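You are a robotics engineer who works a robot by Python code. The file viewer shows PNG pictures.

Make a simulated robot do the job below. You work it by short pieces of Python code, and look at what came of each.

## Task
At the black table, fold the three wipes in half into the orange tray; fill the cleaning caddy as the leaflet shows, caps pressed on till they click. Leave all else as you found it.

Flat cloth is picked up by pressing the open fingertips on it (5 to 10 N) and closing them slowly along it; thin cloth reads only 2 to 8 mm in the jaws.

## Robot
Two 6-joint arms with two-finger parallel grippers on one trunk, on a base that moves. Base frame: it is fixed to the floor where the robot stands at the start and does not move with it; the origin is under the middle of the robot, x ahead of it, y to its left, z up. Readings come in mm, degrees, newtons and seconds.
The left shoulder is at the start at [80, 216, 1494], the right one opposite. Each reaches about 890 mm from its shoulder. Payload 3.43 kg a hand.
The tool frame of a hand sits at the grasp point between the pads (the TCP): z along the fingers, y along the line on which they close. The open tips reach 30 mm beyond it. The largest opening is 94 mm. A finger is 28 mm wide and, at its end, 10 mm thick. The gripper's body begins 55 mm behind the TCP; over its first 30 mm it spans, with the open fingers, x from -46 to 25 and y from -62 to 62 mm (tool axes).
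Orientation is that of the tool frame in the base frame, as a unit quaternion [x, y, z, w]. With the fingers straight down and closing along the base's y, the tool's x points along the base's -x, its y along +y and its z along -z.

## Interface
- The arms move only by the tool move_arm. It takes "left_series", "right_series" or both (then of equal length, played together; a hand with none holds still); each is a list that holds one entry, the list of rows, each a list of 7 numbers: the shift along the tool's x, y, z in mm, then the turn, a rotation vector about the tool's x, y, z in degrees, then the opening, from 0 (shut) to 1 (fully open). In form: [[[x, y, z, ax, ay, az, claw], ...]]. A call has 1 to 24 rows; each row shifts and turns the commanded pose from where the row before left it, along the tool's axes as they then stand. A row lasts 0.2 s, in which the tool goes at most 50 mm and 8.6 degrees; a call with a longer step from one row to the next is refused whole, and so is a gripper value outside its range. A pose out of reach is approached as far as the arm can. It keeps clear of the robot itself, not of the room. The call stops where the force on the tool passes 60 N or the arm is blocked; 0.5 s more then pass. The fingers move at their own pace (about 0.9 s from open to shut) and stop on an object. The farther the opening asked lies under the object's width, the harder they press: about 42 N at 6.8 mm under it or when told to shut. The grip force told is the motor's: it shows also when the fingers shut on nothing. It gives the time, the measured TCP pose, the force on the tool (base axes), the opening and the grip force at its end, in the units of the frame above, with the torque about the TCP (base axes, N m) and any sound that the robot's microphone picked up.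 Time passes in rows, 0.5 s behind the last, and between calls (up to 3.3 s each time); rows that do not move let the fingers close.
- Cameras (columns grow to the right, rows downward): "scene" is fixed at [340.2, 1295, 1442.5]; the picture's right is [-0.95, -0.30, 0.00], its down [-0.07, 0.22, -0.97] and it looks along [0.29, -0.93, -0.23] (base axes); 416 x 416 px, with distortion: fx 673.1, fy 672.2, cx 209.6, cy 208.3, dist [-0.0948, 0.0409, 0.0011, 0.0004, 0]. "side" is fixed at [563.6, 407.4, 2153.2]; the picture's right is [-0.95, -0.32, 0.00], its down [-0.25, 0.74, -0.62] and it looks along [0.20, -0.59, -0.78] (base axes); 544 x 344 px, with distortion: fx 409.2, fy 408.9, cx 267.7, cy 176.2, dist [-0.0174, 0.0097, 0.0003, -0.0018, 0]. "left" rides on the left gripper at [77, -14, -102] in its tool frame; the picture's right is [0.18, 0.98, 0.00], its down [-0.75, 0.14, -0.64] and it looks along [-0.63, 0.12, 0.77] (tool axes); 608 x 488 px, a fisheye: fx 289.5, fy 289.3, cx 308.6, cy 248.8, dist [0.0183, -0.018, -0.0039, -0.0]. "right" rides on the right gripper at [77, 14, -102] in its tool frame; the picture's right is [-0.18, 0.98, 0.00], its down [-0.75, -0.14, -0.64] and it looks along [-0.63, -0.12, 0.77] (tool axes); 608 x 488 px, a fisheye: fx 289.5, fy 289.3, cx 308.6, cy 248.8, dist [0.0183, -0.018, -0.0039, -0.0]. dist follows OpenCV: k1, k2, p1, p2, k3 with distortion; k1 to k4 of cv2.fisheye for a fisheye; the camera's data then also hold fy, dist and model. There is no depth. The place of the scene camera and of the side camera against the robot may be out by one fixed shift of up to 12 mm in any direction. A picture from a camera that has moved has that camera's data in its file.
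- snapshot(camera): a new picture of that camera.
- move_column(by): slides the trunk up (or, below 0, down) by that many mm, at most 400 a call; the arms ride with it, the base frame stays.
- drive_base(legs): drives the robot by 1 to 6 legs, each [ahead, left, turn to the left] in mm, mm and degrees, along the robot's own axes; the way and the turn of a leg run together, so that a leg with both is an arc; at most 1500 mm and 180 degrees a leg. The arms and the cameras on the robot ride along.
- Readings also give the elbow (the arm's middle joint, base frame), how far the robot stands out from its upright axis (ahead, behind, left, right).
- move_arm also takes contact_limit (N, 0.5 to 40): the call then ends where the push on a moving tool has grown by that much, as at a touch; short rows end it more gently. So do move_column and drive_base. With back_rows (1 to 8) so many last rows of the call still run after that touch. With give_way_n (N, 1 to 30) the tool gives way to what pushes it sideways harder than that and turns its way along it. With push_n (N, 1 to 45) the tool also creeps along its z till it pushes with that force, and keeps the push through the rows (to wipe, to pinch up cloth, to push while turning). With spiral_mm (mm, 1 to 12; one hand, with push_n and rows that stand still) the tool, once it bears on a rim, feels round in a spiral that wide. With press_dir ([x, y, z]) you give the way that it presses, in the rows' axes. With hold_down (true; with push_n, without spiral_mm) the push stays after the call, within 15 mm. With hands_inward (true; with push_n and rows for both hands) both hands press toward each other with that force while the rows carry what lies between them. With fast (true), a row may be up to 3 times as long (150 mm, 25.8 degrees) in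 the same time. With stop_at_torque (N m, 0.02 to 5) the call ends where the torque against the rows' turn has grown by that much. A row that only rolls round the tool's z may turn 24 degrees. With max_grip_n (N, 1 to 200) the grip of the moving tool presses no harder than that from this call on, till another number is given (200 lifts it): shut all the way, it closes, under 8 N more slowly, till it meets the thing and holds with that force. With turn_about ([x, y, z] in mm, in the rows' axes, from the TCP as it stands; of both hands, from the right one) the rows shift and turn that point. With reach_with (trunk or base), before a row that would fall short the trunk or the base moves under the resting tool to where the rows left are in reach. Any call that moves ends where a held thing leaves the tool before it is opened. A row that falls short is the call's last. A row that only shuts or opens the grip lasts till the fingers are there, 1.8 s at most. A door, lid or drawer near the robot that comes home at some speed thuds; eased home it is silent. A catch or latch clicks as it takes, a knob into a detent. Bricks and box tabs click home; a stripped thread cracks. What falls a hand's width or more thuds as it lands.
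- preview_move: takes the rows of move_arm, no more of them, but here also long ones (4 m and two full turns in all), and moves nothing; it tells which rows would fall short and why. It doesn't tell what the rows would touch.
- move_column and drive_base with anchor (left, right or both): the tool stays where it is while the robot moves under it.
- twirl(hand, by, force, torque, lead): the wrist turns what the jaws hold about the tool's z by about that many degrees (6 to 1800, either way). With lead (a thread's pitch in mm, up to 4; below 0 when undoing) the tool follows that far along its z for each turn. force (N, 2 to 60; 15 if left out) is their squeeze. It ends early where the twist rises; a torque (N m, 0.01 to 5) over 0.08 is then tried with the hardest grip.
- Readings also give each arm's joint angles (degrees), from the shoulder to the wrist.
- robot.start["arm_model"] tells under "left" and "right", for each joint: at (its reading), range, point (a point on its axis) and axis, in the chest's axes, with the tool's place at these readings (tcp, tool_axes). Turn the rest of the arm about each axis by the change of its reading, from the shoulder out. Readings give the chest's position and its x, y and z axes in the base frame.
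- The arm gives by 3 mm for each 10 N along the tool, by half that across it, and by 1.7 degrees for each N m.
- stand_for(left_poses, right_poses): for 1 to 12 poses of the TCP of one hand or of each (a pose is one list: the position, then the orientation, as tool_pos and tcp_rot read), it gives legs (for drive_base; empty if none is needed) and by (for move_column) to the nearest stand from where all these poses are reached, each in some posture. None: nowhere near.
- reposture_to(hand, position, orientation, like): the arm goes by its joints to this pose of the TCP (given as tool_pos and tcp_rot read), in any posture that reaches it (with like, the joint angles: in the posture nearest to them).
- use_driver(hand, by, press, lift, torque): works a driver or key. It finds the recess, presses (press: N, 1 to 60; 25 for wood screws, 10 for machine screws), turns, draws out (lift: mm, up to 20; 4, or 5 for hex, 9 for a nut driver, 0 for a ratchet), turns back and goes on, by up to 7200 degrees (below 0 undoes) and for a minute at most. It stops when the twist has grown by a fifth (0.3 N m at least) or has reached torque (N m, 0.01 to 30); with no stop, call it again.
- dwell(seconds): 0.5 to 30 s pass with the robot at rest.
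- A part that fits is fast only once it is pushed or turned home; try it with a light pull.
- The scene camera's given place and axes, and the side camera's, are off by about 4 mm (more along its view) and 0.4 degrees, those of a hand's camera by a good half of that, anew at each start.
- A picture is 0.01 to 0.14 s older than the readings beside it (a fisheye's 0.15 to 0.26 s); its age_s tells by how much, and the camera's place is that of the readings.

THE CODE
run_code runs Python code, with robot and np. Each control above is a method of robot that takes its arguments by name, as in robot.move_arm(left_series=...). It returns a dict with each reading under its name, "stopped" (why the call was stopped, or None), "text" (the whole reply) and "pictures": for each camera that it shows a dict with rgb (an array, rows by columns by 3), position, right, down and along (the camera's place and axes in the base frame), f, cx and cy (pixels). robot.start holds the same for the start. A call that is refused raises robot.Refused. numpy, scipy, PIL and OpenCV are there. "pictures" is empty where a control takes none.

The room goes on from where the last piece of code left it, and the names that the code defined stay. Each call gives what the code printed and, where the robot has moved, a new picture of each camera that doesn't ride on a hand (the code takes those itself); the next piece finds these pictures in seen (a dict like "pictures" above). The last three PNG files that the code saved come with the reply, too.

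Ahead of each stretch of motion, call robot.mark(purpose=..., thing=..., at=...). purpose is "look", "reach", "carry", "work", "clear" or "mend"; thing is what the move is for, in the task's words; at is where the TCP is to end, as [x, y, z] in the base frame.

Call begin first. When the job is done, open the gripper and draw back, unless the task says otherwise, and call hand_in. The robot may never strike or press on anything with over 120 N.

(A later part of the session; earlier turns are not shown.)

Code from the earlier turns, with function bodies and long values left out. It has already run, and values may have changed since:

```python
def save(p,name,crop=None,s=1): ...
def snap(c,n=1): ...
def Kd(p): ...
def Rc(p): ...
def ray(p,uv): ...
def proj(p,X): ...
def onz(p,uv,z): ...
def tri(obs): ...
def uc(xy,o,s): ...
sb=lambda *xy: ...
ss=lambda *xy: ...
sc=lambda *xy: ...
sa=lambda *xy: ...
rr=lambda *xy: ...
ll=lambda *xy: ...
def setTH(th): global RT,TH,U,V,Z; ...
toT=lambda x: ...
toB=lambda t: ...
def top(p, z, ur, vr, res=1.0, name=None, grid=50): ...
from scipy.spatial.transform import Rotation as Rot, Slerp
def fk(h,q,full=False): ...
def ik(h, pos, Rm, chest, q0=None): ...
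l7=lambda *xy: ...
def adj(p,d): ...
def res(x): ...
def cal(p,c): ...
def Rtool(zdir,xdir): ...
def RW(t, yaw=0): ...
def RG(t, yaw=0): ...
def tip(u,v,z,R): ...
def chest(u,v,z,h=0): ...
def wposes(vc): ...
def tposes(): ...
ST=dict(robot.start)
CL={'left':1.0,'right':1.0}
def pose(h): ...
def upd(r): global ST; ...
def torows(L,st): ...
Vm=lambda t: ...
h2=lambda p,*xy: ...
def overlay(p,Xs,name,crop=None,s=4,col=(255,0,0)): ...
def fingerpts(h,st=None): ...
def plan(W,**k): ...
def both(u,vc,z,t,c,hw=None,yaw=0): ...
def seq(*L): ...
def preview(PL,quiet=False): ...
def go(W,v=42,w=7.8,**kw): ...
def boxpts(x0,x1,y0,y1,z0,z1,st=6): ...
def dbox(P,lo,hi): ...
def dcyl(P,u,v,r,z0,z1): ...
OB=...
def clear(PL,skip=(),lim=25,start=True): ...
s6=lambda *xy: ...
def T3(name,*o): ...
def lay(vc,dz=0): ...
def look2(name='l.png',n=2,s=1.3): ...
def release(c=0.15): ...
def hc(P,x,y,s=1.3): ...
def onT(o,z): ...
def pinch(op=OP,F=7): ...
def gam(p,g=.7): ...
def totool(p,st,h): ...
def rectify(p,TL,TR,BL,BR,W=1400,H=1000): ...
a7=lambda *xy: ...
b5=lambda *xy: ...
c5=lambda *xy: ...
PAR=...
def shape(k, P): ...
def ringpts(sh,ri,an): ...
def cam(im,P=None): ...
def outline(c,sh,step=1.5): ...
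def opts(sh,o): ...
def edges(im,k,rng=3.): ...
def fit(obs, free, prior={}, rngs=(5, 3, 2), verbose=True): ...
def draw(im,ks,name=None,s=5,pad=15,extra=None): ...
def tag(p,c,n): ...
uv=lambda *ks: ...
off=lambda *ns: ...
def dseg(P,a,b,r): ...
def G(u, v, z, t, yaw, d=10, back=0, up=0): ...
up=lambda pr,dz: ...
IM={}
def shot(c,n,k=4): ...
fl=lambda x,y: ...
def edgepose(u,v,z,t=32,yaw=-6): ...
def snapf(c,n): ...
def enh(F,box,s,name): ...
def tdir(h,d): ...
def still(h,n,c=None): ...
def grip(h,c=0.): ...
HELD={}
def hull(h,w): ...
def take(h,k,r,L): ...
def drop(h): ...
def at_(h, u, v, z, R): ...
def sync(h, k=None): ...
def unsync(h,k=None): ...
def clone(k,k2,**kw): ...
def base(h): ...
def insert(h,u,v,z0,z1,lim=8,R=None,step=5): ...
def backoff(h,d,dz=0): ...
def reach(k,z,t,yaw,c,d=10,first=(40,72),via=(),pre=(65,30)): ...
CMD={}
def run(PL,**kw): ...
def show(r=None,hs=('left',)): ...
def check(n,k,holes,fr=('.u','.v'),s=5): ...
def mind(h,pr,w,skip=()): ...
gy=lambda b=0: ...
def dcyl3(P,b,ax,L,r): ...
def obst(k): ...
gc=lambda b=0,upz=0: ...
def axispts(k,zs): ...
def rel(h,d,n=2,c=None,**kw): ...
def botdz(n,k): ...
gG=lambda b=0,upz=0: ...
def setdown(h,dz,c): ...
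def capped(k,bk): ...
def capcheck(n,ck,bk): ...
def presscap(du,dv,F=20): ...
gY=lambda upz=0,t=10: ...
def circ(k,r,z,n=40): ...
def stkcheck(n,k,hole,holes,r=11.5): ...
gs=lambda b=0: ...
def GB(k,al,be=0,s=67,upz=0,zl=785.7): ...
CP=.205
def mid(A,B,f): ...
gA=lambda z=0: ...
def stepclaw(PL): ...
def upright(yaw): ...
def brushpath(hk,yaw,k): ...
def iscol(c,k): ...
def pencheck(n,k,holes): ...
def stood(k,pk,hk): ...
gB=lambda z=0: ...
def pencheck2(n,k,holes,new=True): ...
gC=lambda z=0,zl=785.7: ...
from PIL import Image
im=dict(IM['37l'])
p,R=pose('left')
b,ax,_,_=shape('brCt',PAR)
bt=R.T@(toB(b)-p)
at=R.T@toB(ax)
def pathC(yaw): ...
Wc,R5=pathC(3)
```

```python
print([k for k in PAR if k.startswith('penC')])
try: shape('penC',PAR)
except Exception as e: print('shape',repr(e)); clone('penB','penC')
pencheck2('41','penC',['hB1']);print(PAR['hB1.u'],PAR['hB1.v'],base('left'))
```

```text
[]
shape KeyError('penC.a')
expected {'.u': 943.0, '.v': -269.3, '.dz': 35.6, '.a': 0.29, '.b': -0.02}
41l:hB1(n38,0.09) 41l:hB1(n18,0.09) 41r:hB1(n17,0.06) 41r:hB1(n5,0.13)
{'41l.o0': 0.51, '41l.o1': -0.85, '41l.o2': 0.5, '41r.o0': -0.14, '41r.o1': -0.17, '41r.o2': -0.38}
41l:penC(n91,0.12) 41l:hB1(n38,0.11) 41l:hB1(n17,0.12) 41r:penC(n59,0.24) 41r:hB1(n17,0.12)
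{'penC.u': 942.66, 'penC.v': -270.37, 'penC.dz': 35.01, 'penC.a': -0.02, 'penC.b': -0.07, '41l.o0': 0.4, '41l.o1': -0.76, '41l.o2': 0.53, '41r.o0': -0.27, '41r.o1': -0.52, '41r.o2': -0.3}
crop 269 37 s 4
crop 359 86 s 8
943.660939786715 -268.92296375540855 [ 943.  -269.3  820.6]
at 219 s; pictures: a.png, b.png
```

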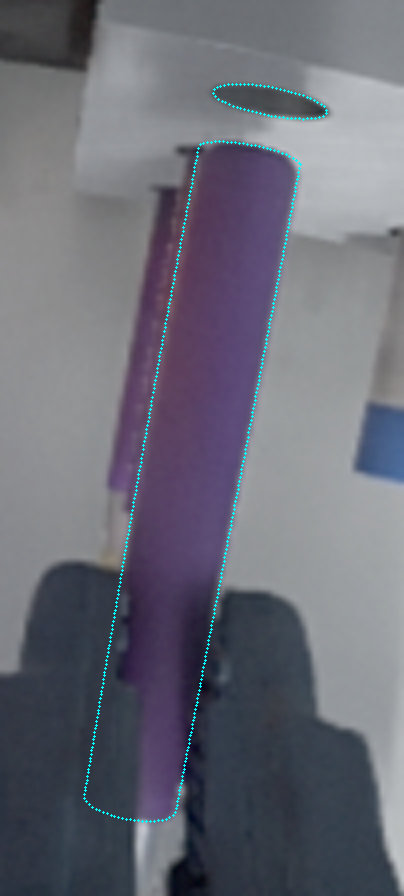

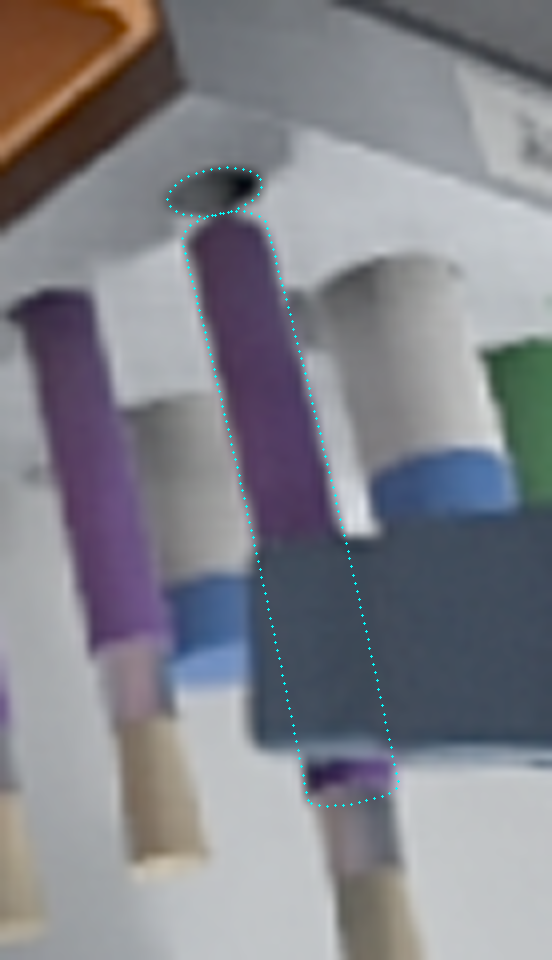

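```python
b=base('left');r=insert('left',b[0]+.95,b[1]+1.25,817,784.5,lim=5,step=4)
```

```text
t 221.3 stopped: None
  left tcpT [ 915.2 -268.4  862. ] zdir [0.953, 0.046, -0.299] F [-0.6  1.7  4. ] w 11.0 g 41.8 q [-45.1, 4.1, 0.0, 86.6, -66.5, -50.2, 73.8]
  err left [0.2 0.7 0.6] 0.0
base [ 944.2 -267.3  785.1]
at 221 s; pictures: scene, side
```

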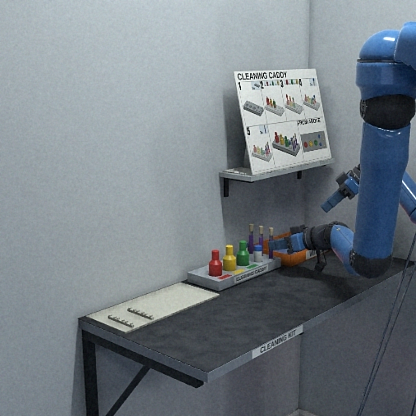

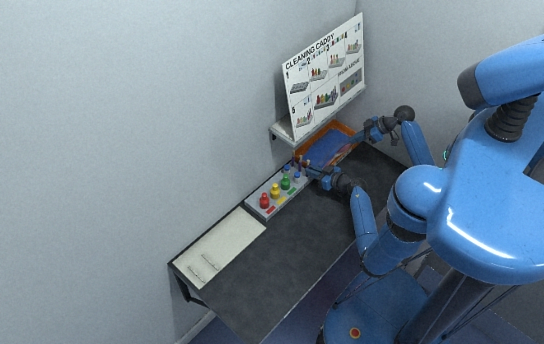

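```python
stood('brC','penC','hB1');CMD.pop('left',None)
CL['left']=CP
Ra=pose('left')[1];Rb=Rot.from_rotvec(toB([0,1,0])*np.radians(22)).as_matrix()@Ra
print(toT(Rb[:,2]))
pe=toB([815,-215,965])
W4={'left':[backoff('left',38,0)+(CP,),(toB([842,-262,900]),mid(Ra,Rb,.25),.6),(pe,Rb,1.)]}
PL4=plan(W4,v=35,w=7);n=len(PL4['left'])
PL4['right']=[pose('right')+(min(1.,(i+1)/4),) for i in range(n)]
clear(PL4,lim=45,skip=('mat',));assert preview(PL4)
print([ (toT(p),round(c,2)) for p,R,c in PL4['left']])
CL['left']=0.
```

```text
[ 0.8  0.  -0.6]
clearance {('left', 'table'): (10.0, 0.0), ('left', 'trayfront'): (38.9, 0.3), ('left', 'caddy'): (27.6, 0.0), ('left', 'tray'): (34.6, 0.0), ('left', 'stk2'): (18.3, 0.0), ('left', 'penB'): (23.7, 0.0), ('left', 'penC'): (1.3, 0.0)}
7 rows; every row is in reach
[(array([ 899.3, -269.8,  865.8]), 0.2), (array([ 871.7, -269.8,  876.9]), 0.23), (array([ 847.7, -264.5,  893.6]), 0.52), (array([ 831.2, -253.8,  915.9]), 0.74), (array([ 820.1, -237.8,  938.3]), 0.89), (array([ 815.6, -222.8,  956.2]), 0.97), (array([ 815., -215.,  965.]), 1.0)]
at 221 s; pictures: scene, side
```

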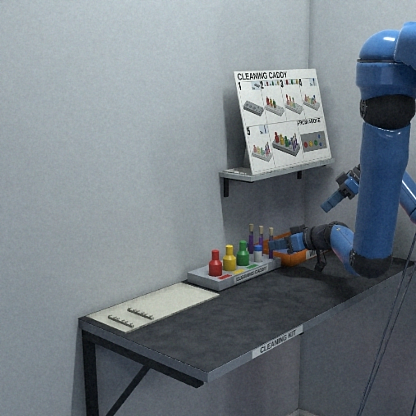

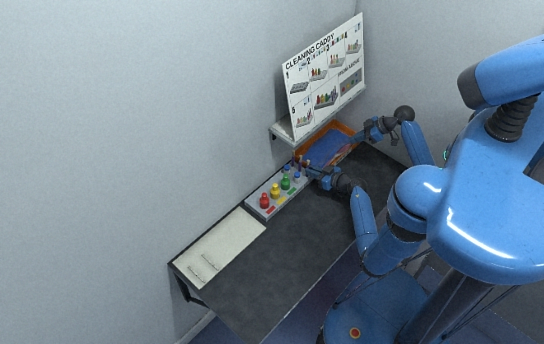

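```python
robot.mark(purpose='clear',thing='third brush',at=pe.tolist());grip('left',CP)
r=run(PL4)
```

```text
t 222.0 stopped: None
  left tcpT [ 915.3 -268.4  861.5] zdir [0.953, 0.046, -0.299] F [-0.8  2.   2.9] w 19.2 g 0.1 q [-45.1, 4.1, 0.0, 86.5, -66.6, -50.2, 73.9]
t 223.8 stopped: None
  left tcpT [ 814.4 -215.7  965. ] zdir [0.773, 0.048, -0.633] F [-0.6  1.3  1.4] w 94.0 g 0.0 q [-46.6, -3.8, 0.0, 127.2, -36.3, -86.0, 38.2]
  err left [-0.6 -0.7  0. ] 0.19
  err right [ 0.1 -0.   0.2] 0.11
at 224 s; pictures: scene, side
```

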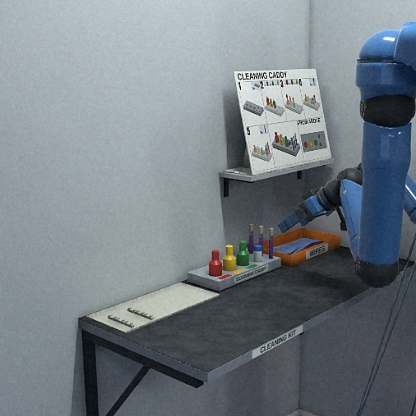

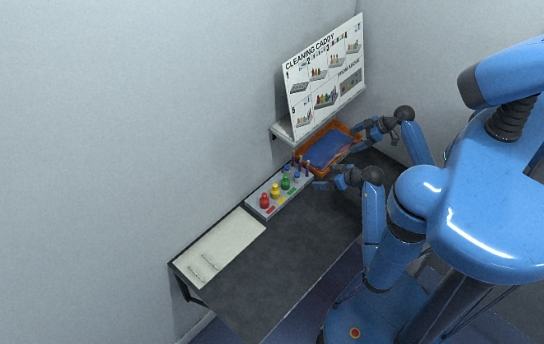

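```python
shot('left','42l',10);shot('right','42r',10);shot('scene','42s',10)
for n,f in(('42l','a.png'),('42r','b.png')):
    a=np.clip(gam(IM[n],.75)['rgb'],0,255).astype(np.uint8);Image.fromarray(a[::-1,::-1]).resize((1216,976),Image.LANCZOS).save(f)
a=np.clip(gam(IM['42s'],.8)['rgb'],0,255).astype(np.uint8);Image.fromarray(a[60:345,80:365]).resize((1140,1140),Image.LANCZOS).save('c.png')
```

```text
at 224 s; pictures: a.png, b.png, c.png
```

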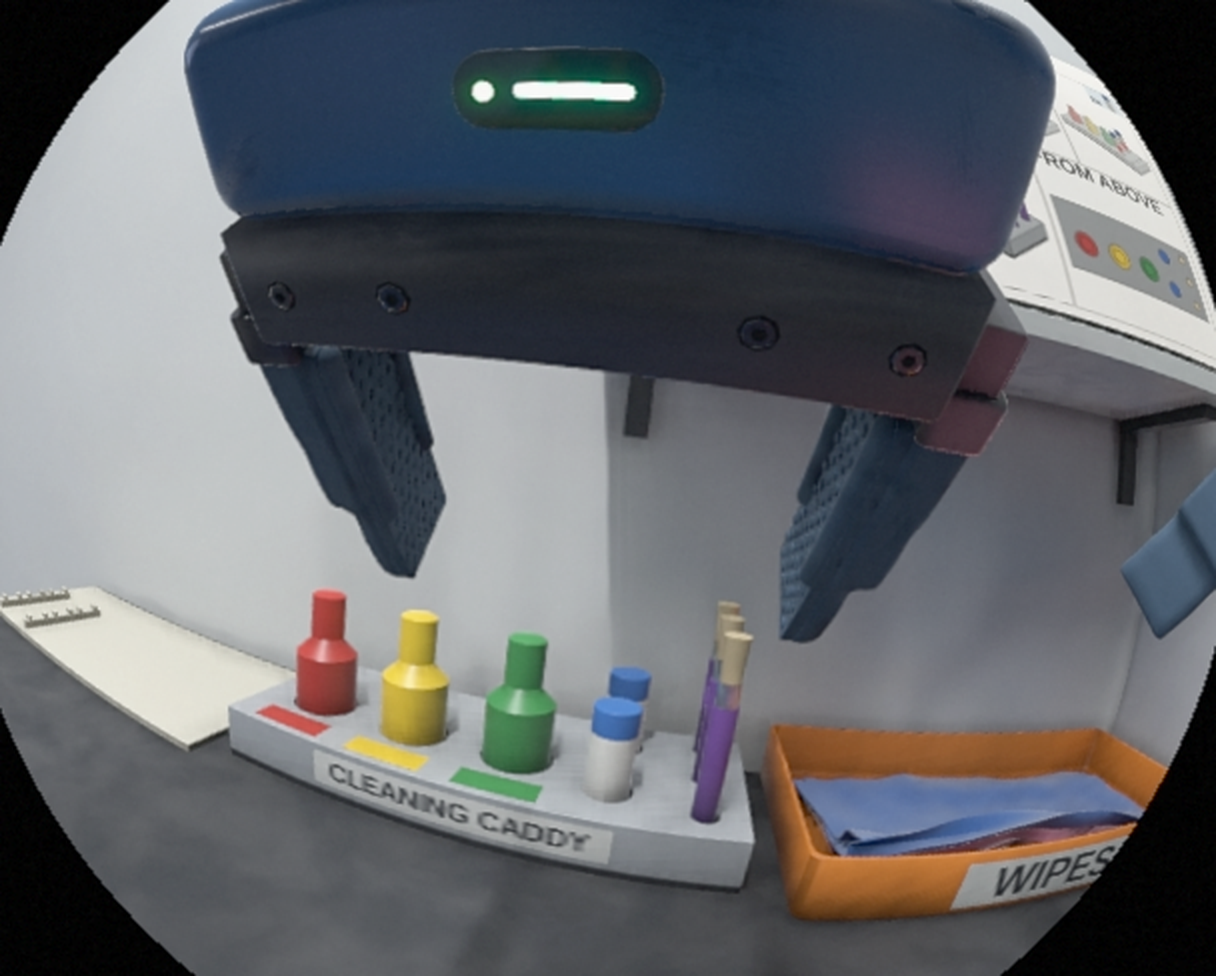

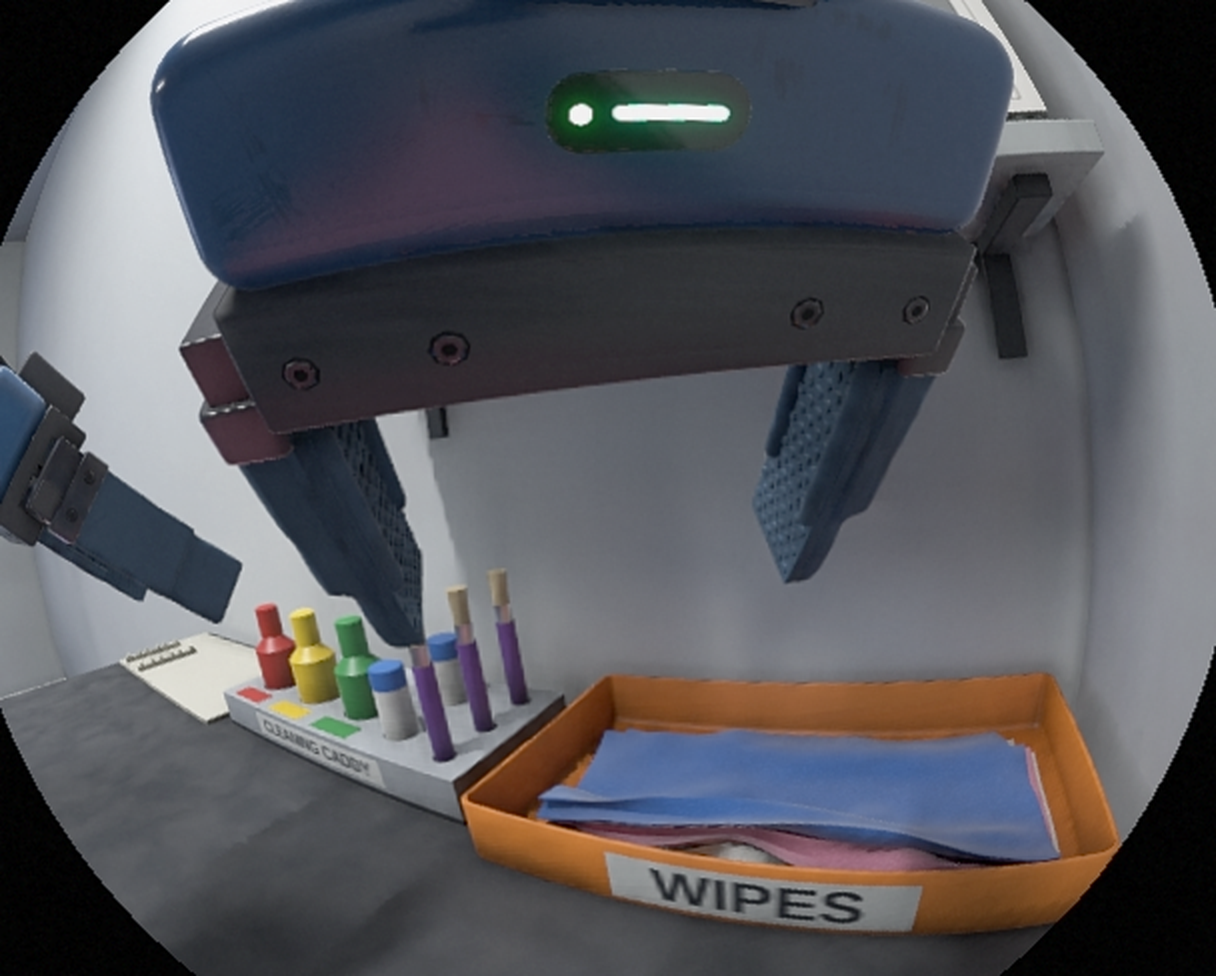

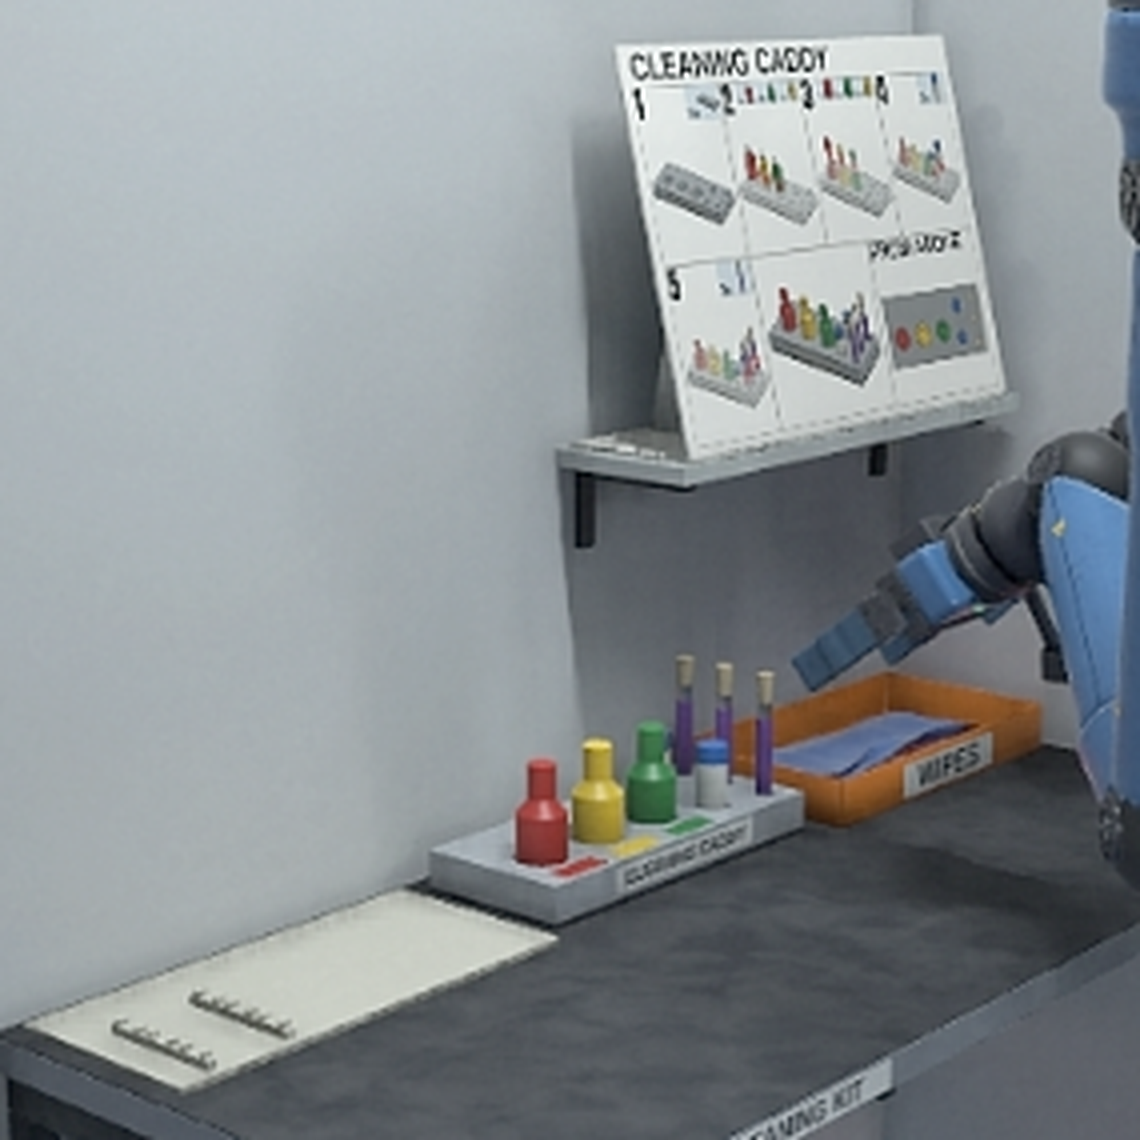

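```python
a=np.clip(gam(IM['42r'],.7)['rgb'],0,255).astype(np.uint8)[::-1,::-1];Image.fromarray(a[325:475,225:565]).resize((340*4,150*4),Image.LANCZOS).save('a.png')
shot('side','42d',12);a=np.clip(gam(IM['42d'],.7)['rgb'],0,255).astype(np.uint8);Image.fromarray(a[110:190,285:375]).resize((90*11,80*11),Image.LANCZOS).save('b.png')
```

```text
at 224 s; pictures: a.png, b.png
```

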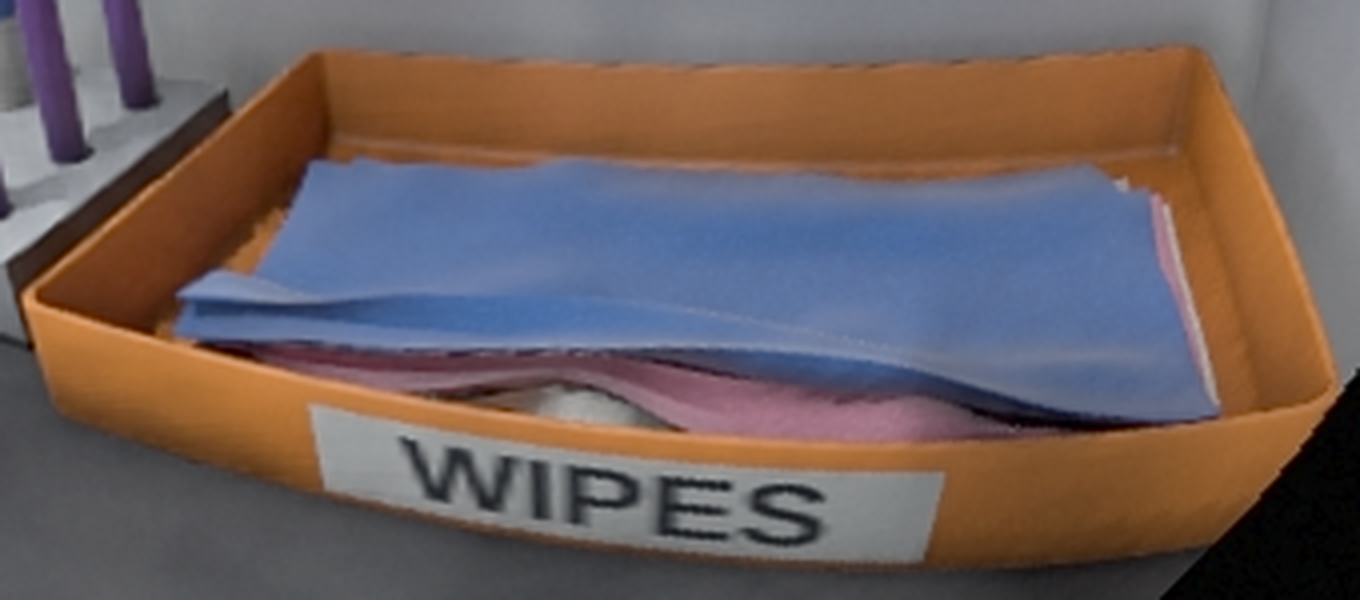

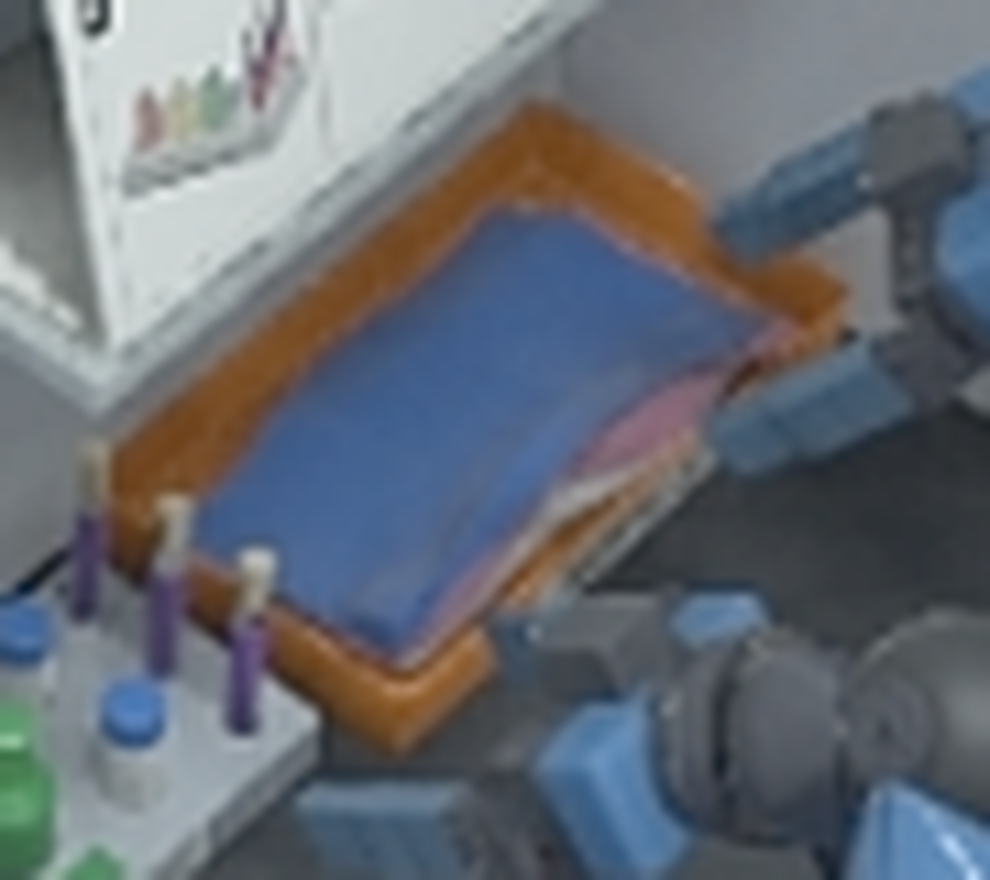

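```python
def tv(n,z,name,res=.3):
    im=dict(IM[n]);im['rgb']=np.clip(gam(IM[n],.7)['rgb'],0,255).astype(np.uint8);return top(im,z,(890,1070),(-610,-300),res,name,grid=50)
tv('42r',792,'a.png');tv('42d',792,'b.png');tv('42l',792,'c.png')
print(list(IM.keys()))
```

```text
['3l', '3r', '4r', '5r', '6r', '7r', '8l', '9l', '10l', '10r', '11l', '12l', '12r', '13l', '14l', '15l', '15r', '16l', '16r', '17l', '17r', '18l', '18r', '19l', '19r', '20r', '21l', '22l', '22r', '23r', '24r', '25l', '26l', '26r', '27r', '28r', '29l', '30l', '30r', '31l', '31r', '32l', '33l', '34l', '34r', '35l', '35r', '36l', '37l', '38l', '38r', '39l', '40l', '41l', '41r', '42l', '42r', '42s', '42d']
at 224 s; pictures: a.png, b.png, c.png
```

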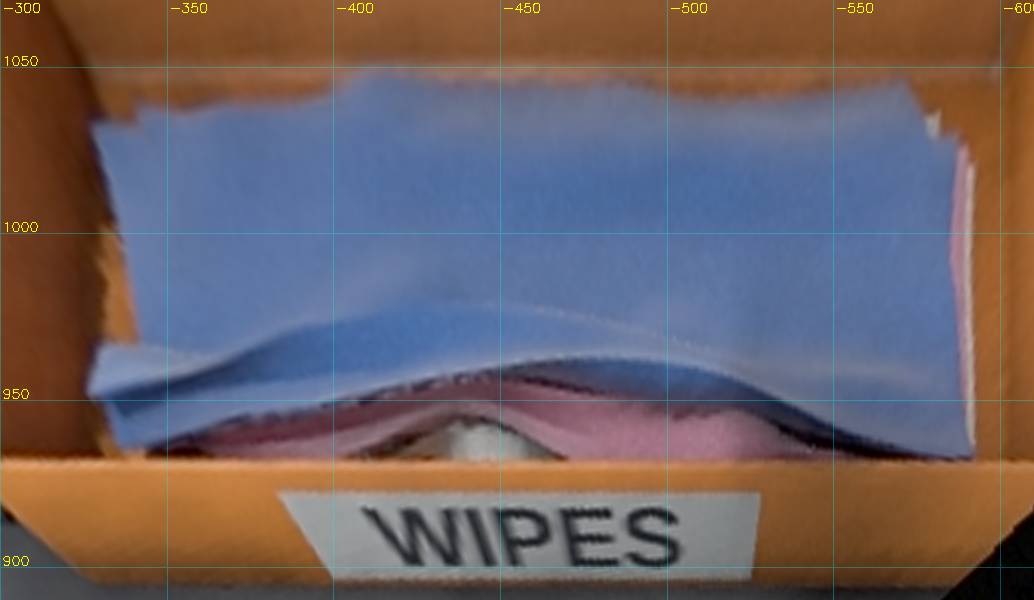

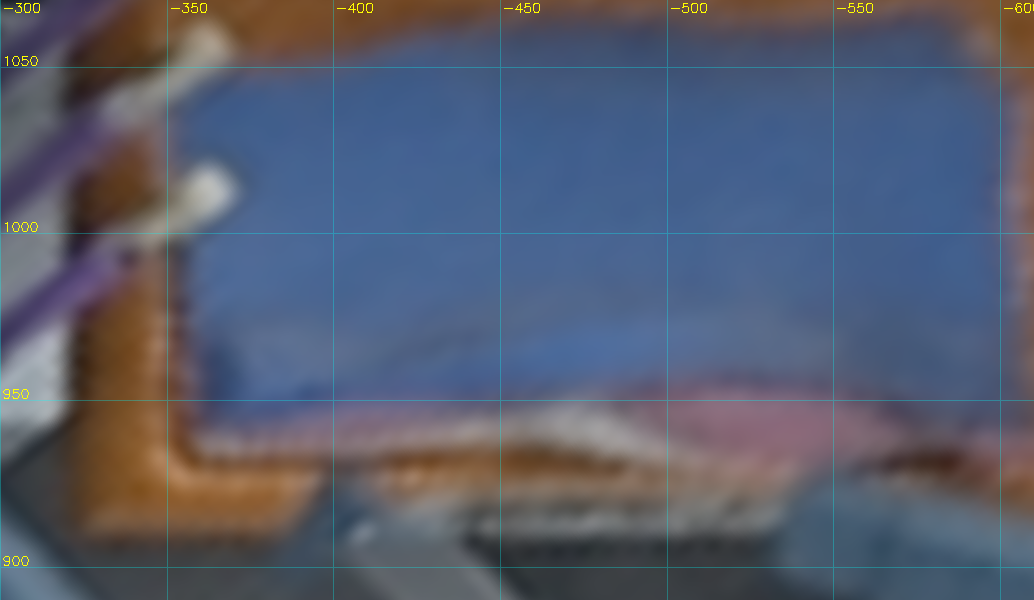

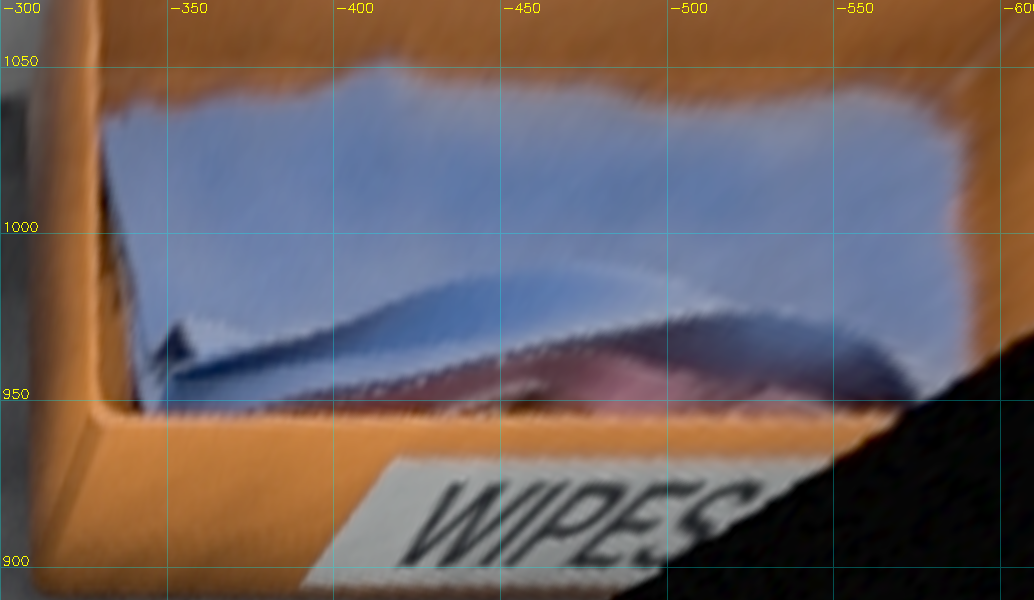

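Request:
hand_in()

```text
Handed in.
```

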